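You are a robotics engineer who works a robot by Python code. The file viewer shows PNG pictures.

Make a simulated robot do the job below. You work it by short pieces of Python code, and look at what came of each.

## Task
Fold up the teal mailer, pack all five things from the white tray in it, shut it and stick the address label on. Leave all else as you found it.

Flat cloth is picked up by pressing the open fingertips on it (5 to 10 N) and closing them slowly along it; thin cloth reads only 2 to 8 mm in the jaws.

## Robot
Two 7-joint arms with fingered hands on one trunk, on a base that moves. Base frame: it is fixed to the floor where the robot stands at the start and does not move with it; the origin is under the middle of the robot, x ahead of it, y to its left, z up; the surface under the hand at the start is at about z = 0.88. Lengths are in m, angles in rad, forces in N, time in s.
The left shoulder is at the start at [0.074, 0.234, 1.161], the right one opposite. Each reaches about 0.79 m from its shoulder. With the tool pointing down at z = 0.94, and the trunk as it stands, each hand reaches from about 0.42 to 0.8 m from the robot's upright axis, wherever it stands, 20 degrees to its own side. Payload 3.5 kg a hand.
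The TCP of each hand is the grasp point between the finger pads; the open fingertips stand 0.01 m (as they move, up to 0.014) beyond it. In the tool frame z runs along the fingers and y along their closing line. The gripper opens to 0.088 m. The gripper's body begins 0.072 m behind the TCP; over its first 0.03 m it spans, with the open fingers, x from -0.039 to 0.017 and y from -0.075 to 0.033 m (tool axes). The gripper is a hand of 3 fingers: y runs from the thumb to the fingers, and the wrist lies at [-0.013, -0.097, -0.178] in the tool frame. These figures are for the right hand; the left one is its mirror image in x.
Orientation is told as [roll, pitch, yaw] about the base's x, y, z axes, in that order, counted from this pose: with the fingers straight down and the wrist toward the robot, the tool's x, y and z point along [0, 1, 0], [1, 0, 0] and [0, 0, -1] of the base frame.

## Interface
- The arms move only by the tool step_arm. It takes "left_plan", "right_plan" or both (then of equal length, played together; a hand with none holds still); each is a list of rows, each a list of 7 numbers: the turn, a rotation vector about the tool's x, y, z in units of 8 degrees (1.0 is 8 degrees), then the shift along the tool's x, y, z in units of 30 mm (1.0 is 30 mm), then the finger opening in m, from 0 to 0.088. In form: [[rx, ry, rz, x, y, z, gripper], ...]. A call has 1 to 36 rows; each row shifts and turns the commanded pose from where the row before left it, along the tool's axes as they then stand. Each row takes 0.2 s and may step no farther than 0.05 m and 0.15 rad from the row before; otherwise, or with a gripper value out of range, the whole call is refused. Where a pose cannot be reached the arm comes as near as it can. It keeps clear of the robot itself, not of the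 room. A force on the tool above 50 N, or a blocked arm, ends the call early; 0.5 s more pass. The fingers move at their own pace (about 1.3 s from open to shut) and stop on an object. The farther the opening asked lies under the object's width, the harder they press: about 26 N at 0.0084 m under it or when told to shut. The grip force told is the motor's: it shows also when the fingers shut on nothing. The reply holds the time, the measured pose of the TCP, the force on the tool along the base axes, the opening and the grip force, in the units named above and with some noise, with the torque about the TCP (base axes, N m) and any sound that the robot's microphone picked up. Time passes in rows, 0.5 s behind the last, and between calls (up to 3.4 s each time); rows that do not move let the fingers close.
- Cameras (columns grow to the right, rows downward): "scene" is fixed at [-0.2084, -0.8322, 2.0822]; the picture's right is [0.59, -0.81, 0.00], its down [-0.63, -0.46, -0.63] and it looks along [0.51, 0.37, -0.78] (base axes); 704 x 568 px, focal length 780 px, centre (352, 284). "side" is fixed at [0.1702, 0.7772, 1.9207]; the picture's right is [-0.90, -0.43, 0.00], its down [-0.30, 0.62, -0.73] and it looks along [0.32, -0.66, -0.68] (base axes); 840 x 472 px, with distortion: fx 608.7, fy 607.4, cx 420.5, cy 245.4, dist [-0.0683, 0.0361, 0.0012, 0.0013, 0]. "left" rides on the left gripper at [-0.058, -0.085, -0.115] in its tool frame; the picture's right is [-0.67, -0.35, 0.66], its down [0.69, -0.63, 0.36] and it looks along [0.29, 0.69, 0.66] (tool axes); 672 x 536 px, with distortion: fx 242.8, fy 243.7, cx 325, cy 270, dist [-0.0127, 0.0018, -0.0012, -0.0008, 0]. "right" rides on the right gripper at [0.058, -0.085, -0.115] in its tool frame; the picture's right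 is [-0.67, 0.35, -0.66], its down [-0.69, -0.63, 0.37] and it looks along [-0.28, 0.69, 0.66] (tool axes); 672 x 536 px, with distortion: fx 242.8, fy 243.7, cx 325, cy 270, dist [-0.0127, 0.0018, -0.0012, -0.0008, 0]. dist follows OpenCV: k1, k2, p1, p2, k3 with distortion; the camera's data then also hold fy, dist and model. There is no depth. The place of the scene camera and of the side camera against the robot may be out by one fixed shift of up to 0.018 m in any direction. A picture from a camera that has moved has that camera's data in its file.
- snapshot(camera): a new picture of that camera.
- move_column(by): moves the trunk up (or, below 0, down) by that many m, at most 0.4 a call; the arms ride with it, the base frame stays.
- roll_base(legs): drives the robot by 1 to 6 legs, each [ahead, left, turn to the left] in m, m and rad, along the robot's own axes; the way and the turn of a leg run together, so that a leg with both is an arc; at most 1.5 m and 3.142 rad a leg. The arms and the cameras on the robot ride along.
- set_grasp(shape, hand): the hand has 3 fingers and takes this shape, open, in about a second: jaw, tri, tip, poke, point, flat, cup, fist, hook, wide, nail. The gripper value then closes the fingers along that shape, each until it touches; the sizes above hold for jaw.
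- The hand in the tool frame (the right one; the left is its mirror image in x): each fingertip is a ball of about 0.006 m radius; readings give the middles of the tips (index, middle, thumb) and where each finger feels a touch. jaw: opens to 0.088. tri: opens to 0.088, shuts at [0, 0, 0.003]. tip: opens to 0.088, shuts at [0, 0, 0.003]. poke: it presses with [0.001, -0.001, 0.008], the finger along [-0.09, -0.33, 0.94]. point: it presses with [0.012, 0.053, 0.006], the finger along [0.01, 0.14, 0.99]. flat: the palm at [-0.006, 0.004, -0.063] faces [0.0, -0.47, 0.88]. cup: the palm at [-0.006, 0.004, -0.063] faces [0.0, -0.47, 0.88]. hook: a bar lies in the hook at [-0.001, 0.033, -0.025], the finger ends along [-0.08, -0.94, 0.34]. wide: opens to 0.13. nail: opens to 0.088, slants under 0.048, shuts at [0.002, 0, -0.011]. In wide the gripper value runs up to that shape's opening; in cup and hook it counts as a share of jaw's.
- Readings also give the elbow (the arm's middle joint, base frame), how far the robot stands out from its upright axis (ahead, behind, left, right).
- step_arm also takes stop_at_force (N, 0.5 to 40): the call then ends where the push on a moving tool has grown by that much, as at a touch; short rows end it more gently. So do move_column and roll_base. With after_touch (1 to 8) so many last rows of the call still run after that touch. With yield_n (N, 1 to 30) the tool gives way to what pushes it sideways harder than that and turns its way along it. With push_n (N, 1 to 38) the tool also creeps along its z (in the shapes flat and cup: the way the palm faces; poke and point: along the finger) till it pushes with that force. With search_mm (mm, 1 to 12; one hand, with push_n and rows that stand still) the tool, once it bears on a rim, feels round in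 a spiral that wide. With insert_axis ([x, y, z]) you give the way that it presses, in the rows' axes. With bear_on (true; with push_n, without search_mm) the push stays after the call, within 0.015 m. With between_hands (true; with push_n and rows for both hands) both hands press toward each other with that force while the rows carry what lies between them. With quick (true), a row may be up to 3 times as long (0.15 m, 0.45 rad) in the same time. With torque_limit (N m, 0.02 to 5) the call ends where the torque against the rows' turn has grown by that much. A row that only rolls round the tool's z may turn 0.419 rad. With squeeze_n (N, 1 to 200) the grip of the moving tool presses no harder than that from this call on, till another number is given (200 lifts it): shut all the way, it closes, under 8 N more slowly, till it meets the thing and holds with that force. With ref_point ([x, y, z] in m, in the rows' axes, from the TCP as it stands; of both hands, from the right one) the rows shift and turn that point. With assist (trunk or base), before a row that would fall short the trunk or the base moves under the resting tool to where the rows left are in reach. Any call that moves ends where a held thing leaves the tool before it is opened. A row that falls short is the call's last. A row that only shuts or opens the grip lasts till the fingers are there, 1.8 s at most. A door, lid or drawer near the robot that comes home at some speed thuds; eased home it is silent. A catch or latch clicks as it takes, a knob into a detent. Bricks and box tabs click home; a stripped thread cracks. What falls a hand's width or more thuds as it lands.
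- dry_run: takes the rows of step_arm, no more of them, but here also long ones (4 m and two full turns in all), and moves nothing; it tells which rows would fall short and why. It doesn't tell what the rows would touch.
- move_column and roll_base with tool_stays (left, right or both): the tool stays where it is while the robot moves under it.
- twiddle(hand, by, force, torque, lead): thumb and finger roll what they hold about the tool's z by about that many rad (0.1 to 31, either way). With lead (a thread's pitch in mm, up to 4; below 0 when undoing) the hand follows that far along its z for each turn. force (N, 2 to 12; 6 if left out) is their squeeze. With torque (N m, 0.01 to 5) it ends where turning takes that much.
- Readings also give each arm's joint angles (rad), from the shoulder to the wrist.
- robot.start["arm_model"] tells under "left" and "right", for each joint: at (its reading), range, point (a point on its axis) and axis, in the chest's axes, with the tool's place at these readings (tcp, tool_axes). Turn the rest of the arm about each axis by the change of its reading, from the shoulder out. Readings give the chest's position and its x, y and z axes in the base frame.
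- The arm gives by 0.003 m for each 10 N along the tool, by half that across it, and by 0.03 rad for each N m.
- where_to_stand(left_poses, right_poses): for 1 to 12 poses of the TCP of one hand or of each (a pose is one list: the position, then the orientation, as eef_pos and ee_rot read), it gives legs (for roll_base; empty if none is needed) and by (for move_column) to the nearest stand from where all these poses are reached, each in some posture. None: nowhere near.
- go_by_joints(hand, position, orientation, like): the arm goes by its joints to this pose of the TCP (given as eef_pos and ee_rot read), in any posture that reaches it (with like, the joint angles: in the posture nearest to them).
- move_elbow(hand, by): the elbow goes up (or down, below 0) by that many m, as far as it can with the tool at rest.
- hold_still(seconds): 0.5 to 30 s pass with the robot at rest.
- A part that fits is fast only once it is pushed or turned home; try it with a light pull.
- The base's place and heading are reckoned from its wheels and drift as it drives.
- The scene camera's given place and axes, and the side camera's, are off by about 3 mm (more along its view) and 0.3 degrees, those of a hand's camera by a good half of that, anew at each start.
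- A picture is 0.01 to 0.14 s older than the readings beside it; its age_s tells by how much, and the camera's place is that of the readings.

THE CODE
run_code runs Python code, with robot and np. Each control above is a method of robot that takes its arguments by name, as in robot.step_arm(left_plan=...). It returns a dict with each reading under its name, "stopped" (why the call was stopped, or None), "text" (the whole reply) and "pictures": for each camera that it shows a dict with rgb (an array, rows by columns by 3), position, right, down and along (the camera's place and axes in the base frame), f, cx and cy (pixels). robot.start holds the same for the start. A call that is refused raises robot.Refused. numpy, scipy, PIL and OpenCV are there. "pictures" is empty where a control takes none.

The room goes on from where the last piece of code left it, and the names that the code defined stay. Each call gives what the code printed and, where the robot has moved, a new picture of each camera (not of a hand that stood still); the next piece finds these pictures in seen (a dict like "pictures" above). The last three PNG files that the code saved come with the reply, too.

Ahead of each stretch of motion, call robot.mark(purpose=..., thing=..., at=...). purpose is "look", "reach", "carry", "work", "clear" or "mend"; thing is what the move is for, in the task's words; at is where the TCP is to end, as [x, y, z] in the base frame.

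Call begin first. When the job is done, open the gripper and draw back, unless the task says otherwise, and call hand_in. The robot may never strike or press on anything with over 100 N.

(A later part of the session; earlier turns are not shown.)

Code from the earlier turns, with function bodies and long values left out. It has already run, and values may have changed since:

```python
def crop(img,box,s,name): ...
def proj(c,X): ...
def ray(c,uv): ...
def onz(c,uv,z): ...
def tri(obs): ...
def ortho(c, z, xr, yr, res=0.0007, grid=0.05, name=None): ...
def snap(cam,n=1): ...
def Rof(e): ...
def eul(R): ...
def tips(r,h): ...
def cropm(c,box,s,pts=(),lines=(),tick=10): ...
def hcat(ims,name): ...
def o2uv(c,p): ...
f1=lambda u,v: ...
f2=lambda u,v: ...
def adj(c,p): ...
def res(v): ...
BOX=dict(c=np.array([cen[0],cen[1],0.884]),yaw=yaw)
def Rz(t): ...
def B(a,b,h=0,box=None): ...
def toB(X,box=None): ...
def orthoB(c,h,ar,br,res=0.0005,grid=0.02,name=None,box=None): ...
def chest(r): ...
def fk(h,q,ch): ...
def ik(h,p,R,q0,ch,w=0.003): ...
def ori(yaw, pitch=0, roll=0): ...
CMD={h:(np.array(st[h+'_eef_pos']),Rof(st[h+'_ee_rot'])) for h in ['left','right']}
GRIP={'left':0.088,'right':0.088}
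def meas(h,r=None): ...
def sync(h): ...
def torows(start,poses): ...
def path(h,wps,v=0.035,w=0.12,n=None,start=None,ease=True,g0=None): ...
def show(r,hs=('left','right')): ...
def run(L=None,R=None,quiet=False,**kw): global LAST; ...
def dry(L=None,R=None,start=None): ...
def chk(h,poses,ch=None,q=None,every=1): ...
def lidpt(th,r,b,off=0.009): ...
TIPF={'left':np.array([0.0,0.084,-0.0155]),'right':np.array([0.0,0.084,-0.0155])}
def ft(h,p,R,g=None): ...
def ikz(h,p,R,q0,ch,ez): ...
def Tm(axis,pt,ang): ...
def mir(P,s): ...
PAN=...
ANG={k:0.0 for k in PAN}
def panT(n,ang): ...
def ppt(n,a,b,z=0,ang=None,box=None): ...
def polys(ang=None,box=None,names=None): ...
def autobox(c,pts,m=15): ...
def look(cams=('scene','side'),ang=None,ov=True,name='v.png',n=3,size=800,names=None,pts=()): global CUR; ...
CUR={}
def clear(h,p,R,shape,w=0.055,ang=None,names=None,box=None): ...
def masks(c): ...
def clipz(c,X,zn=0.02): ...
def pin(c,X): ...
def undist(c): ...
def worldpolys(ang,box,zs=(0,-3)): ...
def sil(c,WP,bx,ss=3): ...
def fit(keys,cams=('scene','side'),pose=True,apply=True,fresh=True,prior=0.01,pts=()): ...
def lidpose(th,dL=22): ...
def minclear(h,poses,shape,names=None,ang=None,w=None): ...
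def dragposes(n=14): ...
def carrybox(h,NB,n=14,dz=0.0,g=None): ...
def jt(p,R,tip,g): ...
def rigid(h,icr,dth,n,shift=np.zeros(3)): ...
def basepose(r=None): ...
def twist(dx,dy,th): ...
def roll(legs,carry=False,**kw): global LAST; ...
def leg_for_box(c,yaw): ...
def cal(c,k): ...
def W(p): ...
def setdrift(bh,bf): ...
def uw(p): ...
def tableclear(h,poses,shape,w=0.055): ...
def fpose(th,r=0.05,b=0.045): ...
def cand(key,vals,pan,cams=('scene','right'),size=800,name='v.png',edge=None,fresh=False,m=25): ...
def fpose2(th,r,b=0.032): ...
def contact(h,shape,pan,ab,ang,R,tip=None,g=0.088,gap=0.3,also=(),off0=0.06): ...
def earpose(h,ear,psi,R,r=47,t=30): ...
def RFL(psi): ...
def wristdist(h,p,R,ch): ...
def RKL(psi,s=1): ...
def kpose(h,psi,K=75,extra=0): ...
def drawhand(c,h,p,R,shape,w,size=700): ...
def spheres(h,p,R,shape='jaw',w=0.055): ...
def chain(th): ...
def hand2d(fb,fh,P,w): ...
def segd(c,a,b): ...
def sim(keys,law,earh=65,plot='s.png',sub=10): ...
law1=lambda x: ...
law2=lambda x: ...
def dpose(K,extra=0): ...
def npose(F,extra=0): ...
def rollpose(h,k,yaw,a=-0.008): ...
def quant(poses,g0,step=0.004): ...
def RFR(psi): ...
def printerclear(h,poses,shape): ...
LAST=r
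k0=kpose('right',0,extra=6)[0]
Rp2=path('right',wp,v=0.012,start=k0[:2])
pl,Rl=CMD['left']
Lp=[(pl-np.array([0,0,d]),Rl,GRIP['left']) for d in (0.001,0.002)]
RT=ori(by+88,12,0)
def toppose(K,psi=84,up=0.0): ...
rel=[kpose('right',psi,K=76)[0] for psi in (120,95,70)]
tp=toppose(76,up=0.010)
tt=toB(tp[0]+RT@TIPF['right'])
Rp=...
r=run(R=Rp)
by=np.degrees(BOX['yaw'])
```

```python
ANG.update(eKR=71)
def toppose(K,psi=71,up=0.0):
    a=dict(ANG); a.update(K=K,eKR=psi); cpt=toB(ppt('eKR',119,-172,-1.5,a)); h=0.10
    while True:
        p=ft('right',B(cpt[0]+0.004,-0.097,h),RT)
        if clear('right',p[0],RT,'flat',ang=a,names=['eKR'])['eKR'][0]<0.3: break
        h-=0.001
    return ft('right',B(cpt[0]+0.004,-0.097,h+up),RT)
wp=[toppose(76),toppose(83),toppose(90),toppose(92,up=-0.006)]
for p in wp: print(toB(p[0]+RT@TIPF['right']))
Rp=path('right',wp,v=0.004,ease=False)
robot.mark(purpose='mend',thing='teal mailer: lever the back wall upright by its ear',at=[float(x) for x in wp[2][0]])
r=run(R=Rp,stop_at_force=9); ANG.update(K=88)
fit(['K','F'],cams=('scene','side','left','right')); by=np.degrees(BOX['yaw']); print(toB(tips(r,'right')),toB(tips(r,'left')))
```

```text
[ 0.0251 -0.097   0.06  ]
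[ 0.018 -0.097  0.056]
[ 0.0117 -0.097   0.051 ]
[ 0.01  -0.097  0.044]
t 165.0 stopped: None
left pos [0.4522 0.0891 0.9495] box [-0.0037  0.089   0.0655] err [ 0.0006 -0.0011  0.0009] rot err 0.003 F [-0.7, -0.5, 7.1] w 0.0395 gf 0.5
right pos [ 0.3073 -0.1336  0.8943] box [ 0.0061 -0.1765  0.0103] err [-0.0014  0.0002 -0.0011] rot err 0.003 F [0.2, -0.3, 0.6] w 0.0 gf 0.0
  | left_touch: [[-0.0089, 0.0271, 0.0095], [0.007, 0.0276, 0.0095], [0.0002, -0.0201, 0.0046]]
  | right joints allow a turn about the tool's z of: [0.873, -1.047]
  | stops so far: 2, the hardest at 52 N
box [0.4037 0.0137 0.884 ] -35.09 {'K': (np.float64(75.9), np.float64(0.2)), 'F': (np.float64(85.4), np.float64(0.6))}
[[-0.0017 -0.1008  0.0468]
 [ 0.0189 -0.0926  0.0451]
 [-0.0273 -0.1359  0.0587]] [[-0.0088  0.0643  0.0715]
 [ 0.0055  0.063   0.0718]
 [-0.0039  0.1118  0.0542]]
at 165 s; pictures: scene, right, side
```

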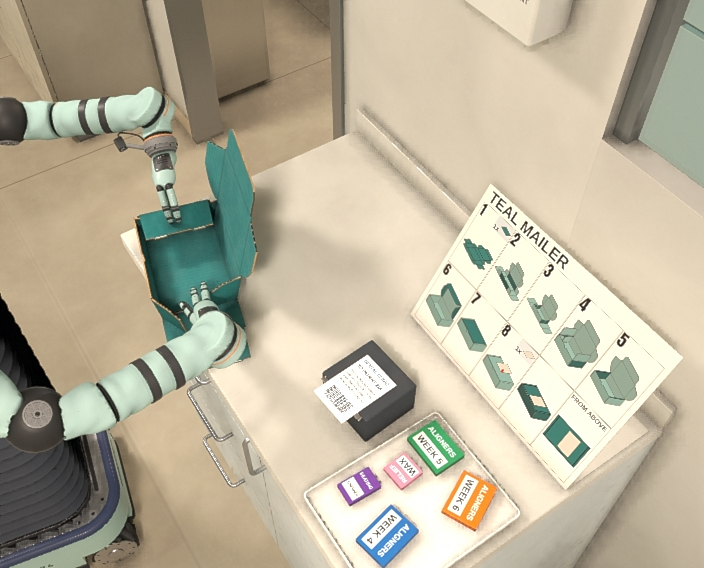

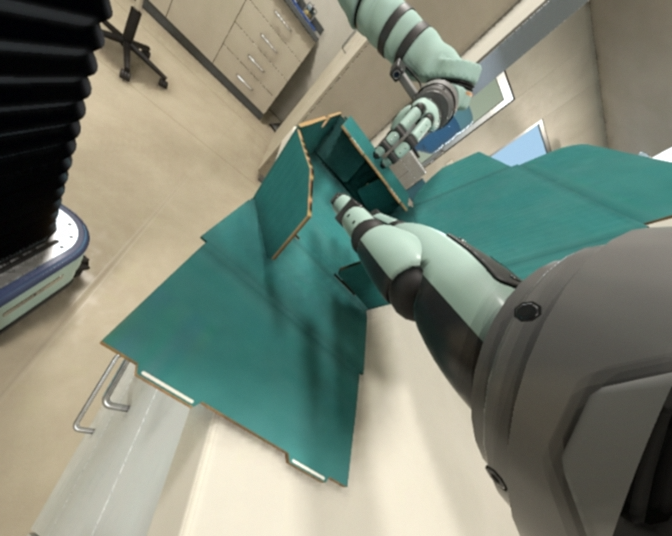

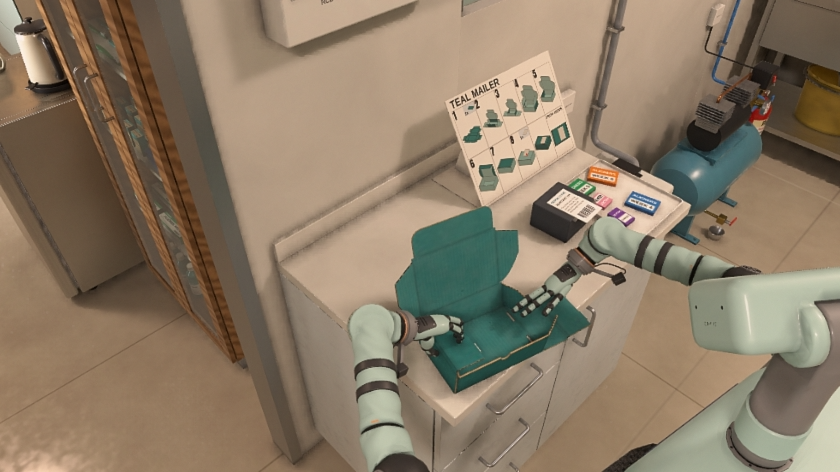

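```python
RB=ori(by+82,4,-8)
def bpose(K,extra=0): return contact('right','flat','lid',(71+103,-58),{'K':K},RB,off0=0.07,gap=0.3+extra,also=('dR',))
b0=bpose(76,8)[0]; tb=toB(b0[0]+RB@TIPF['right']); print(tb)
for K in (76,83,90): p,off,a=bpose(K); print(K,toB(p[0]+RB@TIPF['right']),clear('right',*p[:2],'flat',ang=a,names=['lid','dR','K','eKR']))
Rp=path('right',[ft('right',B(0.004,-0.135,0.075),RT),ft('right',B(0.05,-0.195,0.095),ori(by+85,8,-4)),ft('right',B(tb[0]-0.015,-0.195,tb[2]+0.004),RB),ft('right',B(tb[0]+0.004,-0.14,tb[2]),RB),b0],v=0.026)
for i,p in enumerate(Rp): print(i,toB(p[0]+p[1]@TIPF['right']),clear('right',*p[:2],'flat',names=['eKR','eFR','dR','lid']))
chk('right',Rp,every=4); print(printerclear('right',Rp,'flat')); dry(R=Rp+[bpose(90)[0]])
```

```text
[ 0.1624 -0.058   0.0819]
76 [ 0.1624 -0.058   0.0819] {'lid': (14.2, 25), 'dR': (-1.4, 20), 'K': (39.5, 26), 'eKR': (44.8, 26)}
83 [ 0.1476 -0.058   0.0929] {'lid': (12.0, 25), 'dR': (-0.4, 20), 'K': (42.9, 26), 'eKR': (48.3, 26)}
90 [ 0.1295 -0.058   0.1015] {'lid': (8.4, 26), 'dR': (-0.5, 20), 'K': (46.1, 26), 'eKR': (51.6, 26)}
0 [ 0.0068 -0.1032  0.0501] {'eKR': (-2.5, 16), 'eFR': (7.5, 26), 'dR': (65.4, 17), 'lid': (64.8, 18)}
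1 [ 0.0019 -0.1182  0.0623] {'eKR': (5.2, 17), 'eFR': (17.4, 26), 'dR': (70.1, 18), 'lid': (70.6, 18)}
2 [ 0.0042 -0.1353  0.0752] {'eKR': (11.0, 18), 'eFR': (33.8, 10), 'dR': (70.0, 18), 'lid': (74.9, 18)}
3 [ 0.017  -0.1518  0.0841] {'eKR': (25.0, 18), 'eFR': (46.2, 11), 'dR': (61.3, 18), 'lid': (74.6, 18)}
4 [ 0.0321 -0.1718  0.0917] {'eKR': (46.5, 18), 'eFR': (65.1, 11), 'dR': (54.1, 18), 'lid': (80.1, 18)}
5 [ 0.0463 -0.1903  0.0952] {'eKR': (66.5, 18), 'eFR': (83.9, 11), 'dR': (53.1, 18), 'lid': (89.8, 18)}
6 [ 0.0613 -0.2026  0.0938] {'eKR': (80.3, 18), 'eFR': (100.0, 11), 'dR': (53.6, 18), 'lid': (96.9, 18)}
7 [ 0.0874 -0.2073  0.0917] {'eKR': (93.0, 18), 'eFR': (122.2, 26), 'dR': (50.9, 18), 'lid': (98.9, 18)}
8 [ 0.1175 -0.2053  0.0891] {'eKR': (101.0, 11), 'eFR': (139.2, 26), 'dR': (55.4, 18), 'lid': (101.7, 18)}
9 [ 0.1429 -0.1976  0.0865] {'eKR': (102.6, 11), 'eFR': (153.2, 26), 'dR': (59.7, 11), 'lid': (103.6, 11)}
10 [ 0.1569 -0.1819  0.0845] {'eKR': (96.3, 11), 'eFR': (157.9, 26), 'dR': (58.9, 26), 'lid': (95.5, 11)}
11 [ 0.1638 -0.1567  0.0825] {'eKR': (82.9, 11), 'eFR': (156.5, 26), 'dR': (40.2, 26), 'lid': (79.7, 11)}
12 [ 0.1674 -0.1326  0.0819] {'eKR': (73.4, 26), 'eFR': (156.6, 26), 'dR': (26.8, 26), 'lid': (66.5, 26)}
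13 [ 0.1687 -0.1093  0.0819] {'eKR': (58.7, 26), 'eFR': (158.2, 26), 'dR': (19.9, 25), 'lid': (46.4, 26)}
14 [ 0.1674 -0.0851  0.0819] {'eKR': (48.0, 26), 'eFR': (157.1, 22), 'dR': (10.1, 22), 'lid': (27.7, 26)}
15 [ 0.1644 -0.0666  0.0819] {'eKR': (44.6, 26), 'eFR': (150.2, 2), 'dR': (3.1, 20), 'lid': (17.8, 26)}
16 [ 0.1624 -0.058   0.0819] {'eKR': (44.8, 26), 'eFR': (144.9, 2), 'dR': (-1.7, 20), 'lid': (13.9, 25)}
0 err 0.000 0.00 [ 0.79  0.83 -0.7   1.14  2.33 -1.41 -0.97] elbow [-0.036 -0.159  1.099]
4 err 0.000 0.00 [ 0.85  0.94 -0.66  1.06  2.42 -1.55 -0.98] elbow [-0.045 -0.176  1.132]
8 err 0.003 0.02 [ 1.22  0.67 -0.71  0.2   2.38 -1.68 -1.32] elbow [ 0.071 -0.136  1.179]
9 err 0.011 0.06 [ 1.25  0.65 -0.8   0.19  2.38 -1.57 -1.35] elbow [ 0.079 -0.13   1.181]
10 err 0.016 0.08 [ 1.27  0.62 -0.89  0.19  2.43 -1.5  -1.36] elbow [ 0.087 -0.124  1.181]
11 err 0.017 0.08 [ 1.28  0.59 -0.97  0.19  2.48 -1.44 -1.36] elbow [ 0.096 -0.115  1.18 ]
12 err 0.016 0.08 [ 1.3   0.55 -1.05  0.2   2.53 -1.4  -1.34] elbow [ 0.104 -0.106  1.18 ]
13 err 0.015 0.07 [ 1.32  0.52 -1.12  0.2   2.57 -1.37 -1.33] elbow [ 0.112 -0.098  1.18 ]
14 err 0.014 0.07 [ 1.34  0.49 -1.17  0.2   2.6  -1.34 -1.31] elbow [ 0.12  -0.089  1.18 ]
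15 err 0.011 0.05 [ 1.35  0.46 -1.21  0.2   2.63 -1.33 -1.3 ] elbow [ 0.125 -0.082  1.179]
16 err 0.010 0.05 [ 1.35  0.45 -1.24  0.2   2.65 -1.32 -1.29] elbow [ 0.128 -0.079  1.179]
(0.072, 'sphere', 0, 'row', 9)
right hand would fall short: row 10, 11 (row 10: the arm is stretched; short by 0.028 m and 0.035 rad; another posture of the arm reaches the last pose; with assist the robot looks for a place from which the rows are in reach)
right fingertips at the last pose, as now bent (base frame): [[0.466, -0.102, 0.987], [0.487, -0.11, 0.987], [0.424, -0.109, 1.001]]
at 165 s; pictures: scene, side
```

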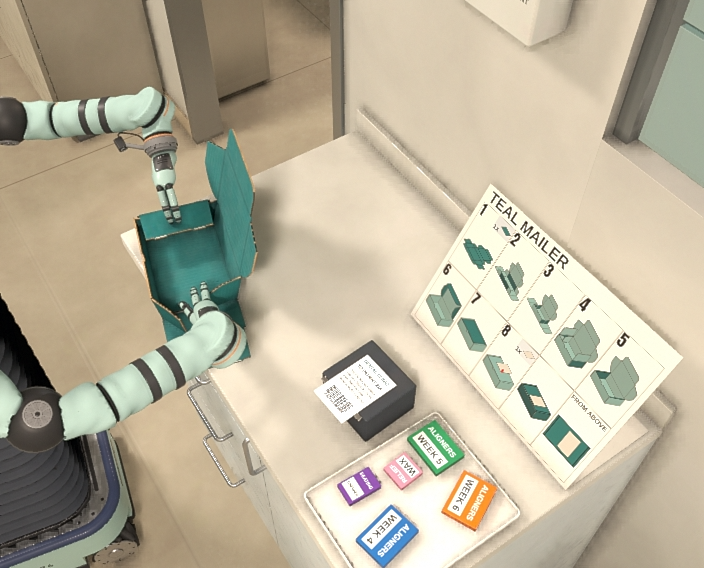

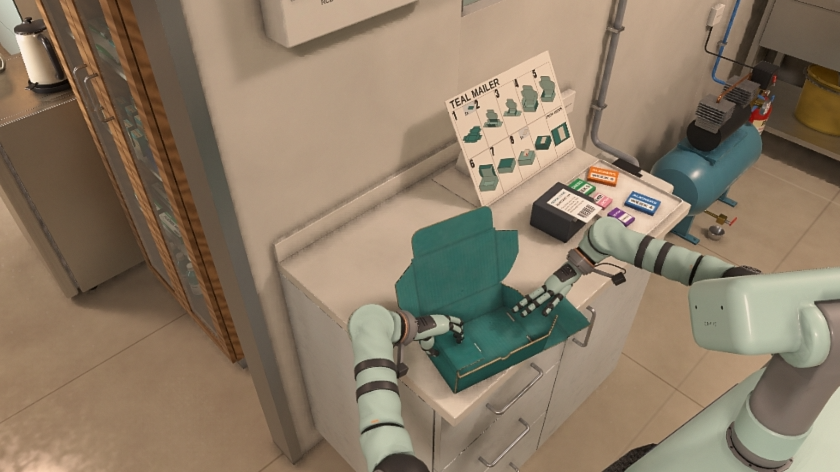

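```python
import inspect, time
names=[k for k,v in globals().items() if callable(v) and getattr(v,'__module__',None)==globals().get('__name__')]
look(('scene','side'),name='v.png',size=800)
for k in ('left','right'):
    CUR[k]=cal(snap(k,3),k)
from PIL import Image
im=np.hstack([CUR['left']['rgb'],CUR['right']['rgb']]); Image.fromarray(im).resize((2016,804),Image.LANCZOS).save('h.png')
im=np.hstack([np.pad(CUR['scene']['rgb'],((0,0),(0,0),(0,0))),np.pad(CUR['side']['rgb'],((0,96),(0,0),(0,0)))]); Image.fromarray(im).save('f.png')
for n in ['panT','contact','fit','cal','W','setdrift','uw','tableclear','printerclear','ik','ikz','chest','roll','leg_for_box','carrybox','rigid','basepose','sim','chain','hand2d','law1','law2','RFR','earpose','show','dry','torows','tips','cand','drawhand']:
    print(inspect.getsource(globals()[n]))
print(PAN); print(TIPF)
show(LAST)
```

```text
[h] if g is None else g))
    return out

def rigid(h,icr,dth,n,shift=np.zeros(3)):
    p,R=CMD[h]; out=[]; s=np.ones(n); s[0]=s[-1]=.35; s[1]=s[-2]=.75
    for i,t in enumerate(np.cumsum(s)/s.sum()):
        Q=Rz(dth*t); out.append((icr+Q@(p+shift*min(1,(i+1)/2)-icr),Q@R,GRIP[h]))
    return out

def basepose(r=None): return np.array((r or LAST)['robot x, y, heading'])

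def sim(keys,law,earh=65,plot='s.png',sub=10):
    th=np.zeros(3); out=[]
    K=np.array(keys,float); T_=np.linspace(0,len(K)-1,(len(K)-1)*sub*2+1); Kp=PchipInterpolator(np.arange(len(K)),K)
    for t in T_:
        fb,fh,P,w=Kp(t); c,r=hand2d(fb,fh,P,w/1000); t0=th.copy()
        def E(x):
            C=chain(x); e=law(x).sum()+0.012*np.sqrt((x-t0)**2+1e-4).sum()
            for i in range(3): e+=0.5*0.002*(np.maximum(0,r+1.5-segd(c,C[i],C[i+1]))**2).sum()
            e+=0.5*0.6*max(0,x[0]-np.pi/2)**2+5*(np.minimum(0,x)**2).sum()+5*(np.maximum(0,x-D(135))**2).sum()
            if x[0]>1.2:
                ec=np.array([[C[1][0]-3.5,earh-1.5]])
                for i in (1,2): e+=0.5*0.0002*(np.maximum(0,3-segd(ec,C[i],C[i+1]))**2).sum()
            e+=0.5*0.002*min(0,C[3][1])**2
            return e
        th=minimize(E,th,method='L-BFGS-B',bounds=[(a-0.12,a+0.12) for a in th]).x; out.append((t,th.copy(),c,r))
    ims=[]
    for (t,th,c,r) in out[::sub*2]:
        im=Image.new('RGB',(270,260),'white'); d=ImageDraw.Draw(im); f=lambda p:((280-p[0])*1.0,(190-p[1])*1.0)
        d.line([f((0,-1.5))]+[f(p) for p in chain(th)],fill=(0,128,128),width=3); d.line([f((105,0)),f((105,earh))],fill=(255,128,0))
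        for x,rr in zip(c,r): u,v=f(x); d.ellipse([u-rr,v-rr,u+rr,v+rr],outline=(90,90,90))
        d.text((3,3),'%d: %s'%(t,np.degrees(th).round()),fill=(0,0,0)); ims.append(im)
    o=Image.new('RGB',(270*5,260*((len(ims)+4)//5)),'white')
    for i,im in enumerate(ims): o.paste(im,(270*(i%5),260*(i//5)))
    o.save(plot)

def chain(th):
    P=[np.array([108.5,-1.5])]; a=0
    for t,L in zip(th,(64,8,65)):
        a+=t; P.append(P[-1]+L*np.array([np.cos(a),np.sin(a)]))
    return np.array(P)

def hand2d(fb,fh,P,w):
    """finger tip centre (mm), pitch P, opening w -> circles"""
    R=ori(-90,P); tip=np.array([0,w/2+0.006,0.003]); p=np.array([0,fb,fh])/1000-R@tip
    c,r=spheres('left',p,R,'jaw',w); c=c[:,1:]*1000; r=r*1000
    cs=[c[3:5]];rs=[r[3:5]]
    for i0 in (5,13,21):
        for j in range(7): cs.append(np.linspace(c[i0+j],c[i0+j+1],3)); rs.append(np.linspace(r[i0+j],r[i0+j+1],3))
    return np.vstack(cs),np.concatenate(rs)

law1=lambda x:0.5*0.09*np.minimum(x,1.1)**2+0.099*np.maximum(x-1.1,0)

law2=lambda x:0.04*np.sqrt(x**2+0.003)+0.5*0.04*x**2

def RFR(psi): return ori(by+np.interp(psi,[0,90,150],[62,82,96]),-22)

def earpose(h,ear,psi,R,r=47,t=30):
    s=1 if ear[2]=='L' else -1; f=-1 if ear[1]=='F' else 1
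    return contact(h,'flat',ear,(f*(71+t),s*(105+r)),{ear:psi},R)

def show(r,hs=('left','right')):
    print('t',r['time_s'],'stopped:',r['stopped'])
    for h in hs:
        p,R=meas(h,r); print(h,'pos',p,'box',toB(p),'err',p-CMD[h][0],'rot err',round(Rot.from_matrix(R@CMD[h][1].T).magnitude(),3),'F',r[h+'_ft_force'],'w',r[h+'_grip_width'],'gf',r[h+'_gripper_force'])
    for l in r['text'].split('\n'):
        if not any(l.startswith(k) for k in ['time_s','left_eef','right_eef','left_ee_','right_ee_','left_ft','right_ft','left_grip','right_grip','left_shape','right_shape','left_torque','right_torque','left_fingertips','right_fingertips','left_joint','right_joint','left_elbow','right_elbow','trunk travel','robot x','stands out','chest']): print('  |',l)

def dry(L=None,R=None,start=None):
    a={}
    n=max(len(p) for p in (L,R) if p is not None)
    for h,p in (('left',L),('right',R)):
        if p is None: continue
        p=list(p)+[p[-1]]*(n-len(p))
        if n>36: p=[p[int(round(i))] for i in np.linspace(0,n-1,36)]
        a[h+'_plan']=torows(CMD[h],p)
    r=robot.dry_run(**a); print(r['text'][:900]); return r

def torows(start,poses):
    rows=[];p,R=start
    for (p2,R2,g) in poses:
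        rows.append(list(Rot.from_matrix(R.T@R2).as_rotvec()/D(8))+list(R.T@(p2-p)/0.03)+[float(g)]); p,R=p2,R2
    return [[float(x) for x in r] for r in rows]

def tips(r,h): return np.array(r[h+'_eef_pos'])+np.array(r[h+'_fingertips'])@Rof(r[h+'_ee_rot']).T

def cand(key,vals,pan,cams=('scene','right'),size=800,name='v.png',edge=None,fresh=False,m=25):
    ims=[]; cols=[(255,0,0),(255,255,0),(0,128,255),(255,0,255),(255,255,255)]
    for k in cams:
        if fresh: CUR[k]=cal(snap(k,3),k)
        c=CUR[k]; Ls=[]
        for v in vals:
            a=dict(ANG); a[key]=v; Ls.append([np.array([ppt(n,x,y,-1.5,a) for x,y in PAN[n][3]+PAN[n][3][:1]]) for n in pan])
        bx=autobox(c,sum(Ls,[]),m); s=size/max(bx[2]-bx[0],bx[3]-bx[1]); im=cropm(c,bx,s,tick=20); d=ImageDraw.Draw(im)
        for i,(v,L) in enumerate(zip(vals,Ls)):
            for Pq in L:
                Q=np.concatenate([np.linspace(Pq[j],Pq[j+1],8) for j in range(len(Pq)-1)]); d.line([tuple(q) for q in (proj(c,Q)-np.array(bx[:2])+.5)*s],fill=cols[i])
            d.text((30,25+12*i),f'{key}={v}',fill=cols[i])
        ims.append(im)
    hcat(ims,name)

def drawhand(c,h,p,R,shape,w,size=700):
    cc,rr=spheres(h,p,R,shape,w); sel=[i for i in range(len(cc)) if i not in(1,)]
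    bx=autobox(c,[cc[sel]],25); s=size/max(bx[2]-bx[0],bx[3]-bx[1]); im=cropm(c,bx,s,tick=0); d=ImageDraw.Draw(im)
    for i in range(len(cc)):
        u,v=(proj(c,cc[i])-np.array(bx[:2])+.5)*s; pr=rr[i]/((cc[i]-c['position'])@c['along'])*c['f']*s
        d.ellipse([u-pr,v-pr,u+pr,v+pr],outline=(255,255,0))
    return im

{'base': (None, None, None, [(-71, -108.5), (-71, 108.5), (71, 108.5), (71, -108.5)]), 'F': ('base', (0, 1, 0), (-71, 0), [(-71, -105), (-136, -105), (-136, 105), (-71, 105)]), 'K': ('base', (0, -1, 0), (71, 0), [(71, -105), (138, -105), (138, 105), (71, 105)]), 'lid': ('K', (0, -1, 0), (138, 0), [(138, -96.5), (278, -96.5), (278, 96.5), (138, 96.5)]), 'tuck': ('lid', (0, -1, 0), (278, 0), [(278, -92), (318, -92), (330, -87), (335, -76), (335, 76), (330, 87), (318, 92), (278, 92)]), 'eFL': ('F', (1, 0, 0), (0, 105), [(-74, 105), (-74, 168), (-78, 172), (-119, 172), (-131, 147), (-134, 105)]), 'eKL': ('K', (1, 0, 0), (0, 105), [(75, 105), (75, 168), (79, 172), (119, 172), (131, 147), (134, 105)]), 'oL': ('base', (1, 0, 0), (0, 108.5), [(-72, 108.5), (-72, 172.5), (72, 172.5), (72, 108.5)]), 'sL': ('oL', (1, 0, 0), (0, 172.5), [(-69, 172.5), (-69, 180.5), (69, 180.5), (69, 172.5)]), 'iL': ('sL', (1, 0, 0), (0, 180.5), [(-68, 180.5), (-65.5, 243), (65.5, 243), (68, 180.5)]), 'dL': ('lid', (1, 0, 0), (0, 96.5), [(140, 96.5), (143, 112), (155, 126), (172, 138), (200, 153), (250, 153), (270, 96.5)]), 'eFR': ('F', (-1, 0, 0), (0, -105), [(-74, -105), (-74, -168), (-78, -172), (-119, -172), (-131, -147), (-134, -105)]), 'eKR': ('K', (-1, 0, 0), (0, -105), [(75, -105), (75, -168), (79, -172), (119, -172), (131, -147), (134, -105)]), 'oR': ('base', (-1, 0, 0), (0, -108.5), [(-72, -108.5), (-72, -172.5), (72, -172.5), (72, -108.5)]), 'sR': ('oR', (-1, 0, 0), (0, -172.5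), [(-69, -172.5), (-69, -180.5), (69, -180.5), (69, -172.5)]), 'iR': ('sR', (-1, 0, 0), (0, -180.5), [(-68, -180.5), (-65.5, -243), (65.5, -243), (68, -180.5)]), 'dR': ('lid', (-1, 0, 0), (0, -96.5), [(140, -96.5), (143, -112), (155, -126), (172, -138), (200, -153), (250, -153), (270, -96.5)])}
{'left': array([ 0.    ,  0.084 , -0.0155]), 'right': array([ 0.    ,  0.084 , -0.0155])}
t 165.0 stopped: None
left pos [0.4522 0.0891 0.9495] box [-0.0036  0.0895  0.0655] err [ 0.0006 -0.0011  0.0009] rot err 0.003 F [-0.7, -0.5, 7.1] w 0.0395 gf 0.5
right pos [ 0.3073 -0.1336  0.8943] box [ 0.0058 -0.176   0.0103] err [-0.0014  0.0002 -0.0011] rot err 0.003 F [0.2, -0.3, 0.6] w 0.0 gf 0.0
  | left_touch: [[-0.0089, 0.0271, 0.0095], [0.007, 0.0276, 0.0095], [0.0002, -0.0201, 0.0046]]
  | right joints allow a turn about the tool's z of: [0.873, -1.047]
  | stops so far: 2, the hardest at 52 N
at 165 s; pictures: v.png, f.png
```

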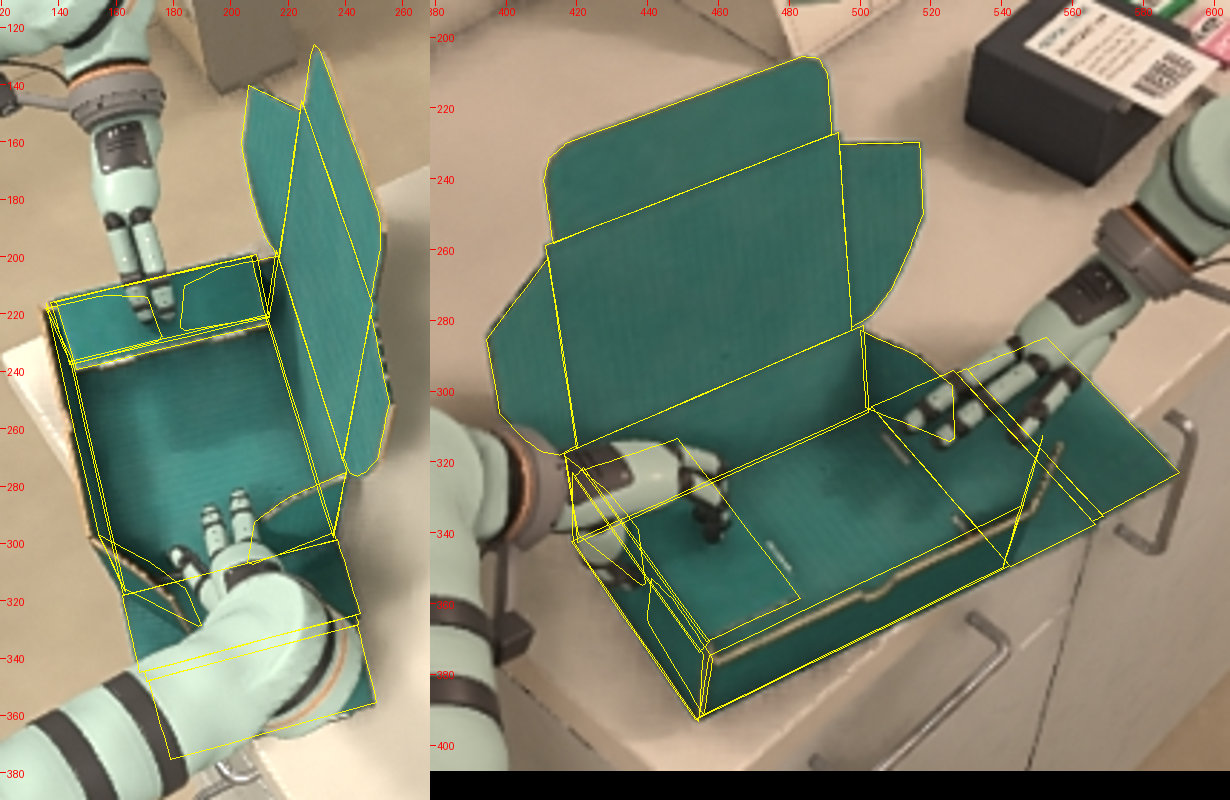

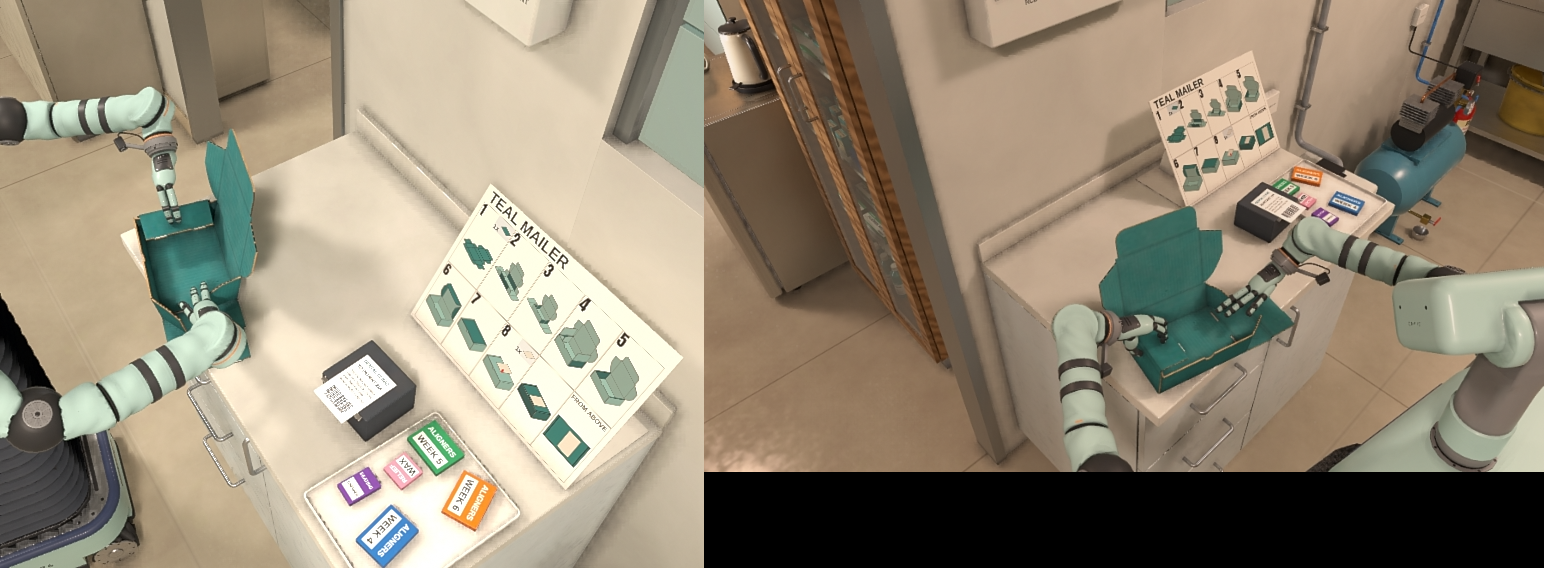

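```python
im=np.hstack([CUR['left']['rgb'],CUR['right']['rgb']]); Image.fromarray(im).resize((1680,670),Image.LANCZOS).save('hh.png')
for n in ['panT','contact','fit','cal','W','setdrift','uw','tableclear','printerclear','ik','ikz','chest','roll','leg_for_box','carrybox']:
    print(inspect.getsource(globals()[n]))
print(LAST['text'])
```

```text
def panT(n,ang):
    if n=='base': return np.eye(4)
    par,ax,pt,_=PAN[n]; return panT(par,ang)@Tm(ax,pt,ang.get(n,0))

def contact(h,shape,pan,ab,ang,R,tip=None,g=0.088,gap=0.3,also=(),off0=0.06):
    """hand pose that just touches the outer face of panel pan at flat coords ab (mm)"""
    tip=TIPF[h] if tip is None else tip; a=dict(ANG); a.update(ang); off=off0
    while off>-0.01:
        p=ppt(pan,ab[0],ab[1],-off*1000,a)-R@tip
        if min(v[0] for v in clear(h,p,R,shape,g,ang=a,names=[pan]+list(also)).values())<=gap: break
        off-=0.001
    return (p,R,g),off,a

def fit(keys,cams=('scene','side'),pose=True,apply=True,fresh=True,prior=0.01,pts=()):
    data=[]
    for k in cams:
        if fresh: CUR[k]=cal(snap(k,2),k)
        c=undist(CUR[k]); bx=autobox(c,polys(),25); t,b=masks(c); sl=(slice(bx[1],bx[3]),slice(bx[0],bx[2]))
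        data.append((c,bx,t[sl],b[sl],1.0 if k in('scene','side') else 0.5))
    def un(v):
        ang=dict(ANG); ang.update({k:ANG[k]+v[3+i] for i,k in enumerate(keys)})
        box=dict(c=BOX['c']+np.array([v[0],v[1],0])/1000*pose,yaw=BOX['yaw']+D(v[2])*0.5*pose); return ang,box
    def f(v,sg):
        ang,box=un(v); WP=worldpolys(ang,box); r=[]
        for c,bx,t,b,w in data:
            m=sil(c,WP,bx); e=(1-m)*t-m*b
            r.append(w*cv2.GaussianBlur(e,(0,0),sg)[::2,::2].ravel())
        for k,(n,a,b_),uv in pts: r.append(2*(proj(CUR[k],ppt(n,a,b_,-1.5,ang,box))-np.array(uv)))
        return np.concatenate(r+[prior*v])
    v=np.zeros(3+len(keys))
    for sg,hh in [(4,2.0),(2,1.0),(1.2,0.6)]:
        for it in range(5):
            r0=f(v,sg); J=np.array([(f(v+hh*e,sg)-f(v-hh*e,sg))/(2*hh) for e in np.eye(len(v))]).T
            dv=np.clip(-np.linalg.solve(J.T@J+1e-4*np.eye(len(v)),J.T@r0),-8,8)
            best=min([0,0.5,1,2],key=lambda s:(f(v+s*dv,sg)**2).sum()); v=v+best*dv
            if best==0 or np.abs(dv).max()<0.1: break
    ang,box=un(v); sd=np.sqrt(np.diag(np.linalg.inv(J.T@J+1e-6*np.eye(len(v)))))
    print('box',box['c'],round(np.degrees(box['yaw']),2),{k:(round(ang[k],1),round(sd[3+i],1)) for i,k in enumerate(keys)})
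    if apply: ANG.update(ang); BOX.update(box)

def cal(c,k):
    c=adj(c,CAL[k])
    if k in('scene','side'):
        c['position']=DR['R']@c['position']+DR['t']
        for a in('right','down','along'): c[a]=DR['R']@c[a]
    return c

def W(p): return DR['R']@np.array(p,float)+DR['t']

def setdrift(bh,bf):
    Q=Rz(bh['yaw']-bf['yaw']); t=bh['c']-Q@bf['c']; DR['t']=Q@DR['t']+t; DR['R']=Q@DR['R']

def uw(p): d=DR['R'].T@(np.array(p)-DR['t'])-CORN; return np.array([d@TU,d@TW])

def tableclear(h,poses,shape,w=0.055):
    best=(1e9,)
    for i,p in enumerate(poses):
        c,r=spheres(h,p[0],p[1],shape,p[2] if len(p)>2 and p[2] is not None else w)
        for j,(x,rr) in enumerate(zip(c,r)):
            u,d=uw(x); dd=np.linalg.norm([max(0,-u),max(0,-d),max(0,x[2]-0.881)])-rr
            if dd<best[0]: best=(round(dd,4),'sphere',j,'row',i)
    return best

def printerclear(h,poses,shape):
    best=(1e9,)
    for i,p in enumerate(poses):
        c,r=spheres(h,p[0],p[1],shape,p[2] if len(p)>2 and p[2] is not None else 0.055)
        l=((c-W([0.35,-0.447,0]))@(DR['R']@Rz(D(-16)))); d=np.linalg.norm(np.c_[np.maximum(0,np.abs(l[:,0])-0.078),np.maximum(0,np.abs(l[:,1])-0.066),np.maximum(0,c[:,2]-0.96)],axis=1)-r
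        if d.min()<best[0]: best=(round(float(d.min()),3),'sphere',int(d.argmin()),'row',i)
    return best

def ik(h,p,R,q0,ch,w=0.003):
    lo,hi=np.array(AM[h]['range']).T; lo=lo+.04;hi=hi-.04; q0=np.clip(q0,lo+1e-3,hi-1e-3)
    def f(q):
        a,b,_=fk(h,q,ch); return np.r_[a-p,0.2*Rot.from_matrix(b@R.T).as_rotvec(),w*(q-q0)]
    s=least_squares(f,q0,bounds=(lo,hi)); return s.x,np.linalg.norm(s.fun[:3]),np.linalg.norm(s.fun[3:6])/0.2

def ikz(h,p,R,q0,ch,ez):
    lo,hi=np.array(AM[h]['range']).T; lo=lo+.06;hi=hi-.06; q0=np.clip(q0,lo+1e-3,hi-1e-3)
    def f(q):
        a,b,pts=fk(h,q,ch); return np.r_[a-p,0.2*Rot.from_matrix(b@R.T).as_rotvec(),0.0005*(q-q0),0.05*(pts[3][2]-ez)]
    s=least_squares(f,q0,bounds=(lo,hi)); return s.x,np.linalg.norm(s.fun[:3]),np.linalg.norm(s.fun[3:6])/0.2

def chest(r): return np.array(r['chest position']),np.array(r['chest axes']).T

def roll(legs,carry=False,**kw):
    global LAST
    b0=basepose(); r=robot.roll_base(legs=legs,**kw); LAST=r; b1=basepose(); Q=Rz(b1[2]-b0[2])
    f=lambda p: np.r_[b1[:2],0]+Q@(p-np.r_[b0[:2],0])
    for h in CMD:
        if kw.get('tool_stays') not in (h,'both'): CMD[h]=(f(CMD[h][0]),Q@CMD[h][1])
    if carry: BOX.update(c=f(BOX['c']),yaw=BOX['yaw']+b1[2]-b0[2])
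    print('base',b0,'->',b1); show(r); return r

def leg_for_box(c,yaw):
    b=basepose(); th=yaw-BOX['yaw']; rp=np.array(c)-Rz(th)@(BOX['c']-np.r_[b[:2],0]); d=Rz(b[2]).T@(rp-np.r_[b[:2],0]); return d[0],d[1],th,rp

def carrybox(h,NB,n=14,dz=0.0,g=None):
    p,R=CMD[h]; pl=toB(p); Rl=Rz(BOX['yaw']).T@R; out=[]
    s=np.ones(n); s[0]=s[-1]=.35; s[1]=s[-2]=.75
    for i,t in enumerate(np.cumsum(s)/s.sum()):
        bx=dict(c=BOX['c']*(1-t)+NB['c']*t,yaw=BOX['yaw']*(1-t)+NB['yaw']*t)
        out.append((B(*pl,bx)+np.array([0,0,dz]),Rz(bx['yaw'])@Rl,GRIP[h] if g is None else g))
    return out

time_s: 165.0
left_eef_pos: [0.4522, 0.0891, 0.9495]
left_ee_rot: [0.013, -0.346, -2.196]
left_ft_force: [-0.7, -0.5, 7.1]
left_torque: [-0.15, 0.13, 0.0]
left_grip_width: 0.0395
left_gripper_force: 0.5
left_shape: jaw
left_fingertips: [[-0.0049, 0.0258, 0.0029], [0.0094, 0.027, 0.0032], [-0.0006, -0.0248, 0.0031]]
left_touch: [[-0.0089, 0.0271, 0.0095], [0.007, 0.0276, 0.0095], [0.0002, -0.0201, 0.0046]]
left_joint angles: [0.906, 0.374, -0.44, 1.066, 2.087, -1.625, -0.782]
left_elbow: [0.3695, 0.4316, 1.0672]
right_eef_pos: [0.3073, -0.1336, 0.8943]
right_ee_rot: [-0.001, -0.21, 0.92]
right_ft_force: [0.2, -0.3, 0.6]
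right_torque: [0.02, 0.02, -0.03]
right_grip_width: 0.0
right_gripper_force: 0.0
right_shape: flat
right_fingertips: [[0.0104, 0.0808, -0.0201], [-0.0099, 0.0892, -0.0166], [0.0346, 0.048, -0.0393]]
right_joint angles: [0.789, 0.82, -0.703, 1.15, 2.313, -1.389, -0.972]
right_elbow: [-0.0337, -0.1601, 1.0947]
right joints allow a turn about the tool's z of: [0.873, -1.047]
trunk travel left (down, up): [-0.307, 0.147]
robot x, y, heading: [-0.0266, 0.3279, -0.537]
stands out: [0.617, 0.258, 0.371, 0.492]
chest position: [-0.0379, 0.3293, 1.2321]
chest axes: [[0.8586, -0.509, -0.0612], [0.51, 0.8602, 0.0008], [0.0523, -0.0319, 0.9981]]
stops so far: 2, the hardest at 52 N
at 165 s; pictures: hh.png
```

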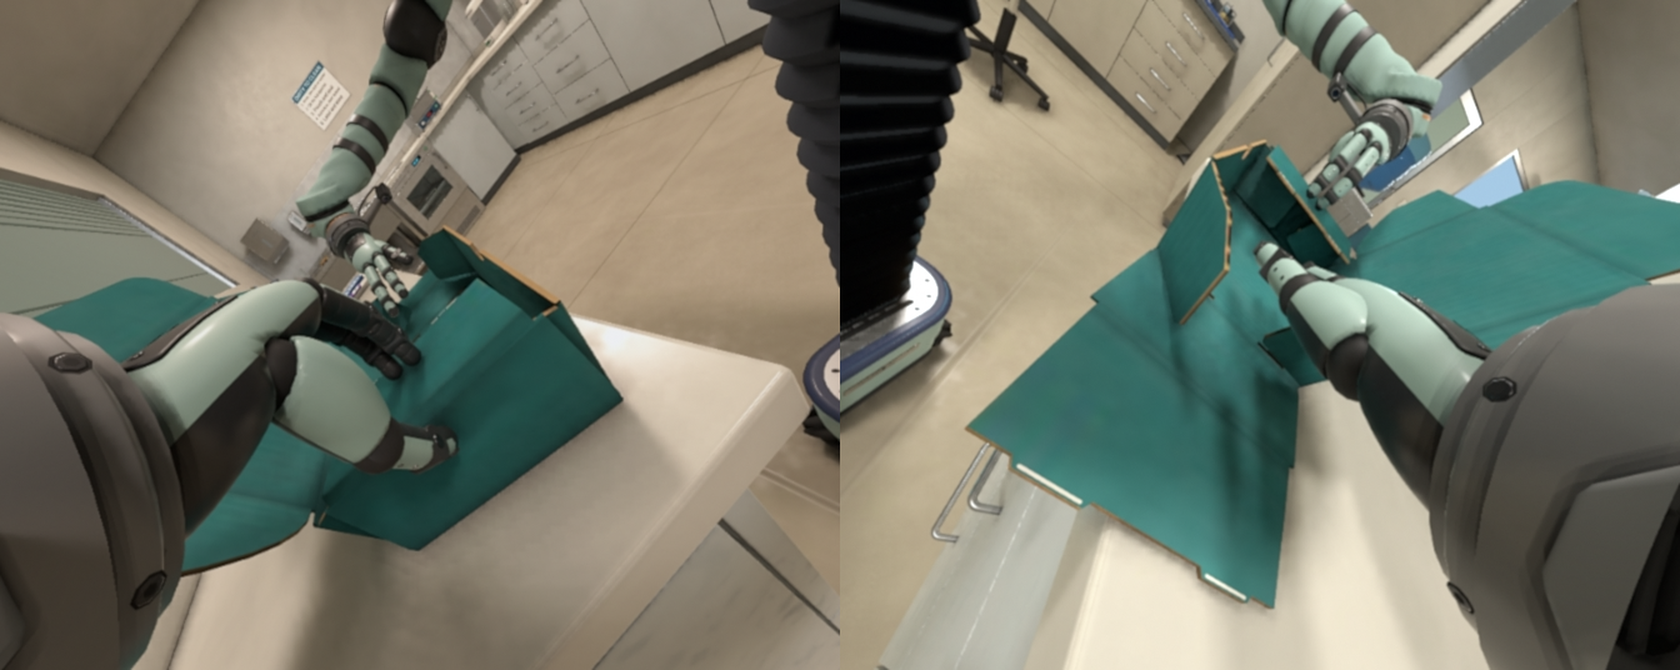

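```python
by=np.degrees(BOX['yaw'])
def pinchK(K,psi=71,pitch=12,g=0.0,t=36,r=44):
    a=dict(ANG); a.update(K=K,eKR=psi); P=ppt('eKR',71+t,-(105+r),-1.5,a); R=ori(by+psi+4,pitch)
    return (P-R@np.array([0,0,0.003]),R,g),a
for K in (76,83,90):
    ps,a=pinchK(K); print(K,toB(ps[0]).round(4),{k:v for k,v in clear('right',ps[0],ps[1],'jaw',0.03,a).items() if v[0]<30})
ps,a=pinchK(76)
pre=(ps[0]+[0,0,0.062],ps[1],0.088)
p0,R0_=CMD['right']
P1=path('right',[(p0+np.array([0,0,0.04])+B(0,0.004,0)-B(0,0,0),R0_,0.088),pre],v=0.035)
print(len(P1),minclear('right',P1,'flat'),minclear('right',P1[2:],'flat'),minclear('right',[pre],'jaw'))
chk('right',P1+[ps,pinchK(90)[0]],every=3)
print(GRIP)
```

```text
76 [ 0.0392 -0.1199  0.0464] {'K': (21.6, 20), 'lid': (24.5, 18), 'eKR': (5.0, 20), 'dR': (24.5, 18)}
83 [ 0.0339 -0.1199  0.0422] {'K': (20.4, 18), 'lid': (20.0, 16), 'eKR': (4.7, 20), 'oR': (28.9, 28), 'dR': (20.1, 16)}
90 [ 0.0292 -0.1199  0.0374] {'K': (16.3, 18), 'lid': (14.3, 16), 'eKR': (4.5, 20), 'oR': (24.1, 28), 'dR': (14.4, 16)}
6 (2.4, 'eKR', 'sphere', 15, 'row', 0) (29.0, 'lid', 'sphere', 18, 'row', 3) (31.1, 'lid', 'sphere', 20, 'row', 0)
0 err 0.000 0.00 [ 0.81  0.83 -0.7   1.15  2.33 -1.41 -0.96] elbow [-0.031 -0.158  1.101]
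3 err 0.000 0.00 [ 0.88  0.9  -0.72  1.33  2.24 -1.28 -0.68] elbow [-0.032 -0.172  1.13 ]
6 err 0.000 0.00 [ 0.88  0.78 -0.76  1.23  2.1  -1.14 -0.7 ] elbow [-0.008 -0.153  1.108]
7 err 0.000 0.00 [ 0.85  0.79 -0.76  1.27  2.08 -1.11 -0.69] elbow [-0.017 -0.154  1.102]
{'left': 0.0389, 'right': 0.088}
at 165 s; pictures: none, as the robot has not moved
```

```python
robot.mark(purpose='reach',thing='teal mailer, right back ear',at=[float(x) for x in ps[0]])
P1=path('right',[(p0+np.array([0,0,0.04])+B(-0.003,0.002,0)-B(0,0,0),R0_,0.088),pre],v=0.03)
r=run(R=P1)
r=robot.set_grasp(shape='jaw',hand='right'); LAST=r; GRIP['right']=0.088; show(r)
cand('eKR',[60,71,82],['eKR'],cams=('scene','right','left'),size=560,fresh=True)
```

```text
t 166.9 stopped: None
left pos [0.4527 0.0898 0.9494] box [-0.0036  0.0904  0.0654] err [ 0.0011 -0.0004  0.0008] rot err 0.003 F [0.5, 1.0, 7.4] w 0.0395 gf 0.8
right pos [ 0.3679 -0.1045  0.9915] box [ 0.0387 -0.1173  0.1075] err [ 0.0011  0.0024 -0.0009] rot err 0.006 F [-0.4, -1.0, -0.1] w 0.0 gf 0.0
  | left_touch: [[-0.0075, 0.0266, 0.0099], [0.0071, 0.0282, 0.0099], [0.0002, -0.0199, 0.0053]]
  | right joints allow a turn about the tool's z of: [2.443, -1.222]
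  | stops so far: 2, the hardest at 52 N
t 167.8 stopped: None
left pos [0.4527 0.0898 0.9494] box [-0.0036  0.0904  0.0654] err [ 0.0011 -0.0004  0.0008] rot err 0.003 F [-0.7, 0.2, 7.6] w 0.0395 gf 1.0
right pos [ 0.3677 -0.1047  0.992 ] box [ 0.0387 -0.1176  0.108 ] err [ 0.0009  0.0022 -0.0004] rot err 0.003 F [-0.2, 1.3, -0.2] w 0.0822 gf 0.0
  | left_touch: [[-0.0077, 0.0273, 0.01], [0.007, 0.0281, 0.0099], [-0.0003, -0.0206, 0.0055]]
  | stops so far: 2, the hardest at 52 N
at 169 s; pictures: scene, right, side, v.png
```

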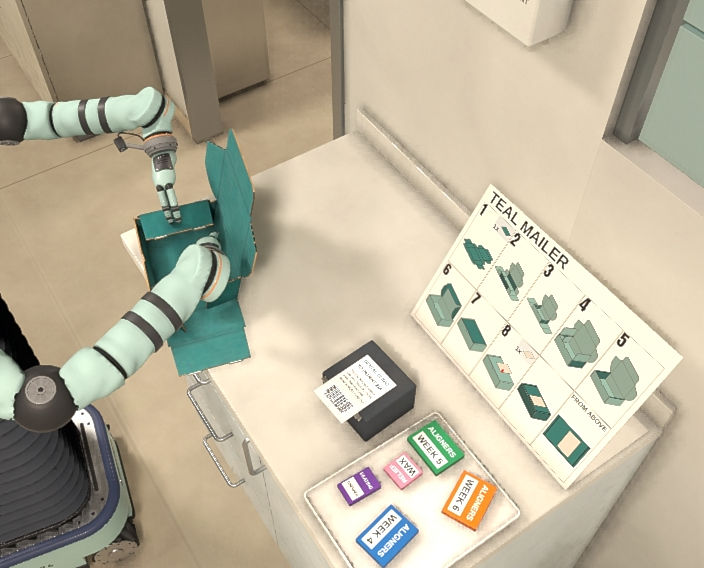

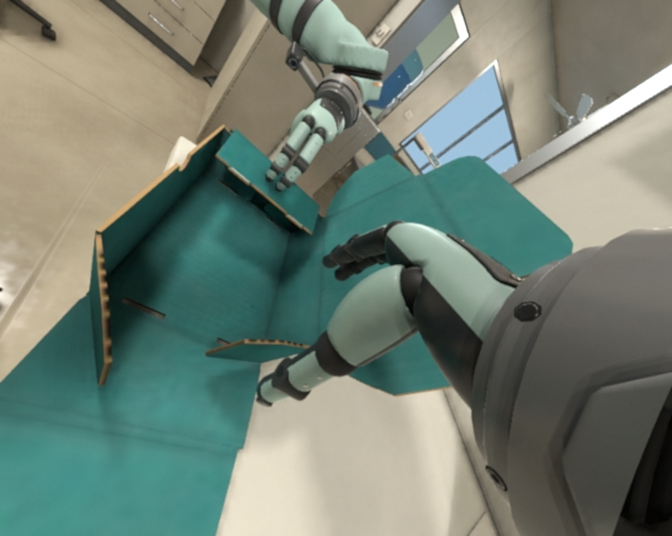

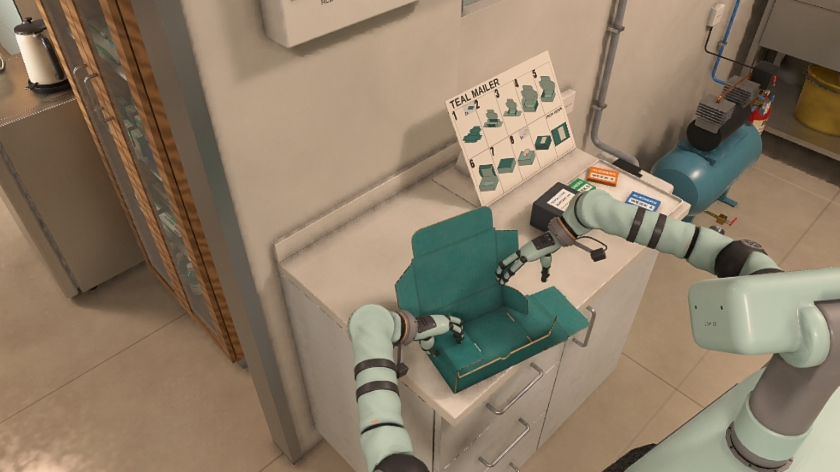

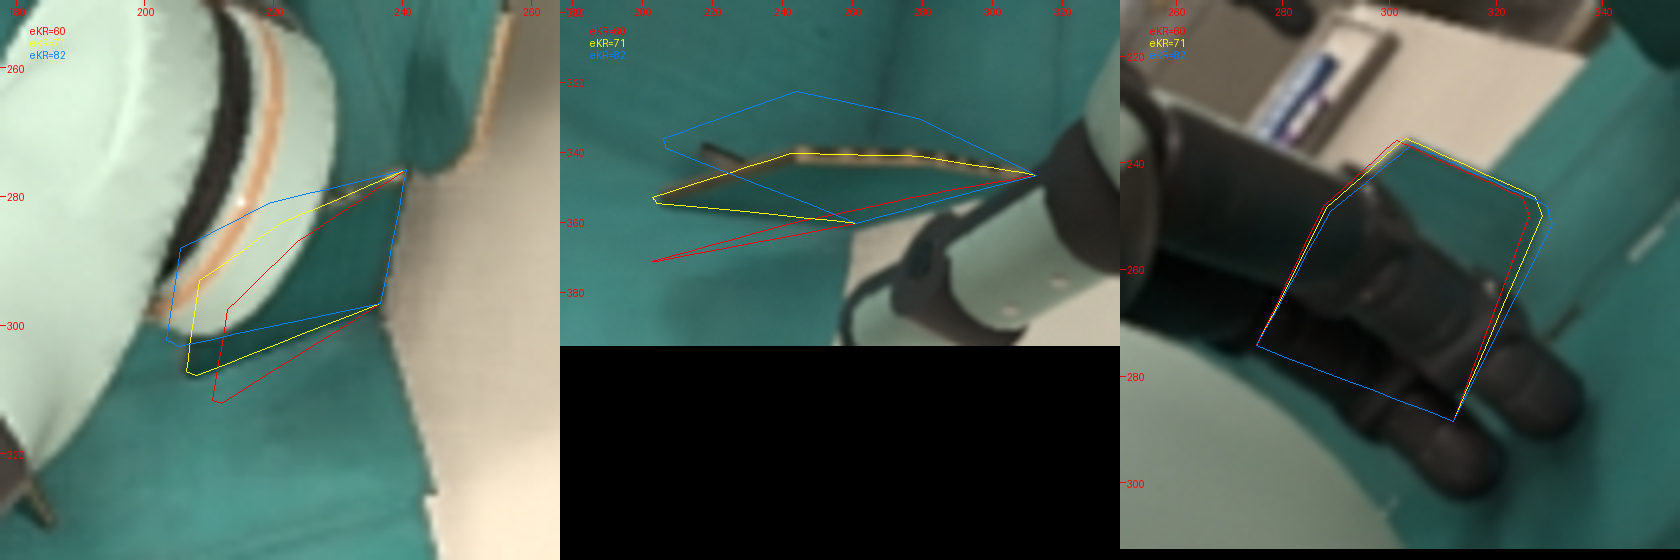

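```python
P2=path('right',[(ps[0]+[0,0,0.025],ps[1],0.05),(ps[0],ps[1],0.028)],v=0.016)
P2=quant(P2,0.088)
print(len(P2),minclear('right',P2,'jaw'))
r=run(R=P2+[(ps[0],ps[1],0.0)],squeeze_n=12)
print(r['right_touch'] if 'right_touch' in r else None, toB(tips(r,'right')))
```

```text
6 (4.2, 'eKR', 'sphere', 20, 'row', 5)
t 173.9 stopped: None
left pos [0.4527 0.0899 0.9494] box [-0.0037  0.0905  0.0654] err [ 0.0011 -0.0003  0.0008] rot err 0.003 F [-0.5, -0.8, 6.6] w 0.0395 gf 0.2
right pos [ 0.3654 -0.1052  0.9313] box [ 0.0371 -0.1193  0.0473] err [-0.0014  0.0017  0.0009] rot err 0.006 F [0.0, 1.2, 0.0] w 0.0064 gf 11.8
  | left_touch: [[-0.0083, 0.0268, 0.0104], [0.0067, 0.0279, 0.009], [0.0002, -0.0198, 0.0043]]
  | right_touch: [-, [-0.0116, 0.0048, 0.0042], [0.0026, -0.0097, 0.0029]]
  | right joints allow a turn about the tool's z of: [3.316, -1.047]
  | stops so far: 2, the hardest at 52 N
[None, [-0.0116, 0.0048, 0.0042], [0.0026, -0.0097, 0.0029]] [[ 0.0327 -0.1156  0.0459]
 [ 0.0478 -0.1129  0.0451]
 [ 0.0329 -0.1323  0.0421]]
at 174 s; pictures: scene, right, side
```

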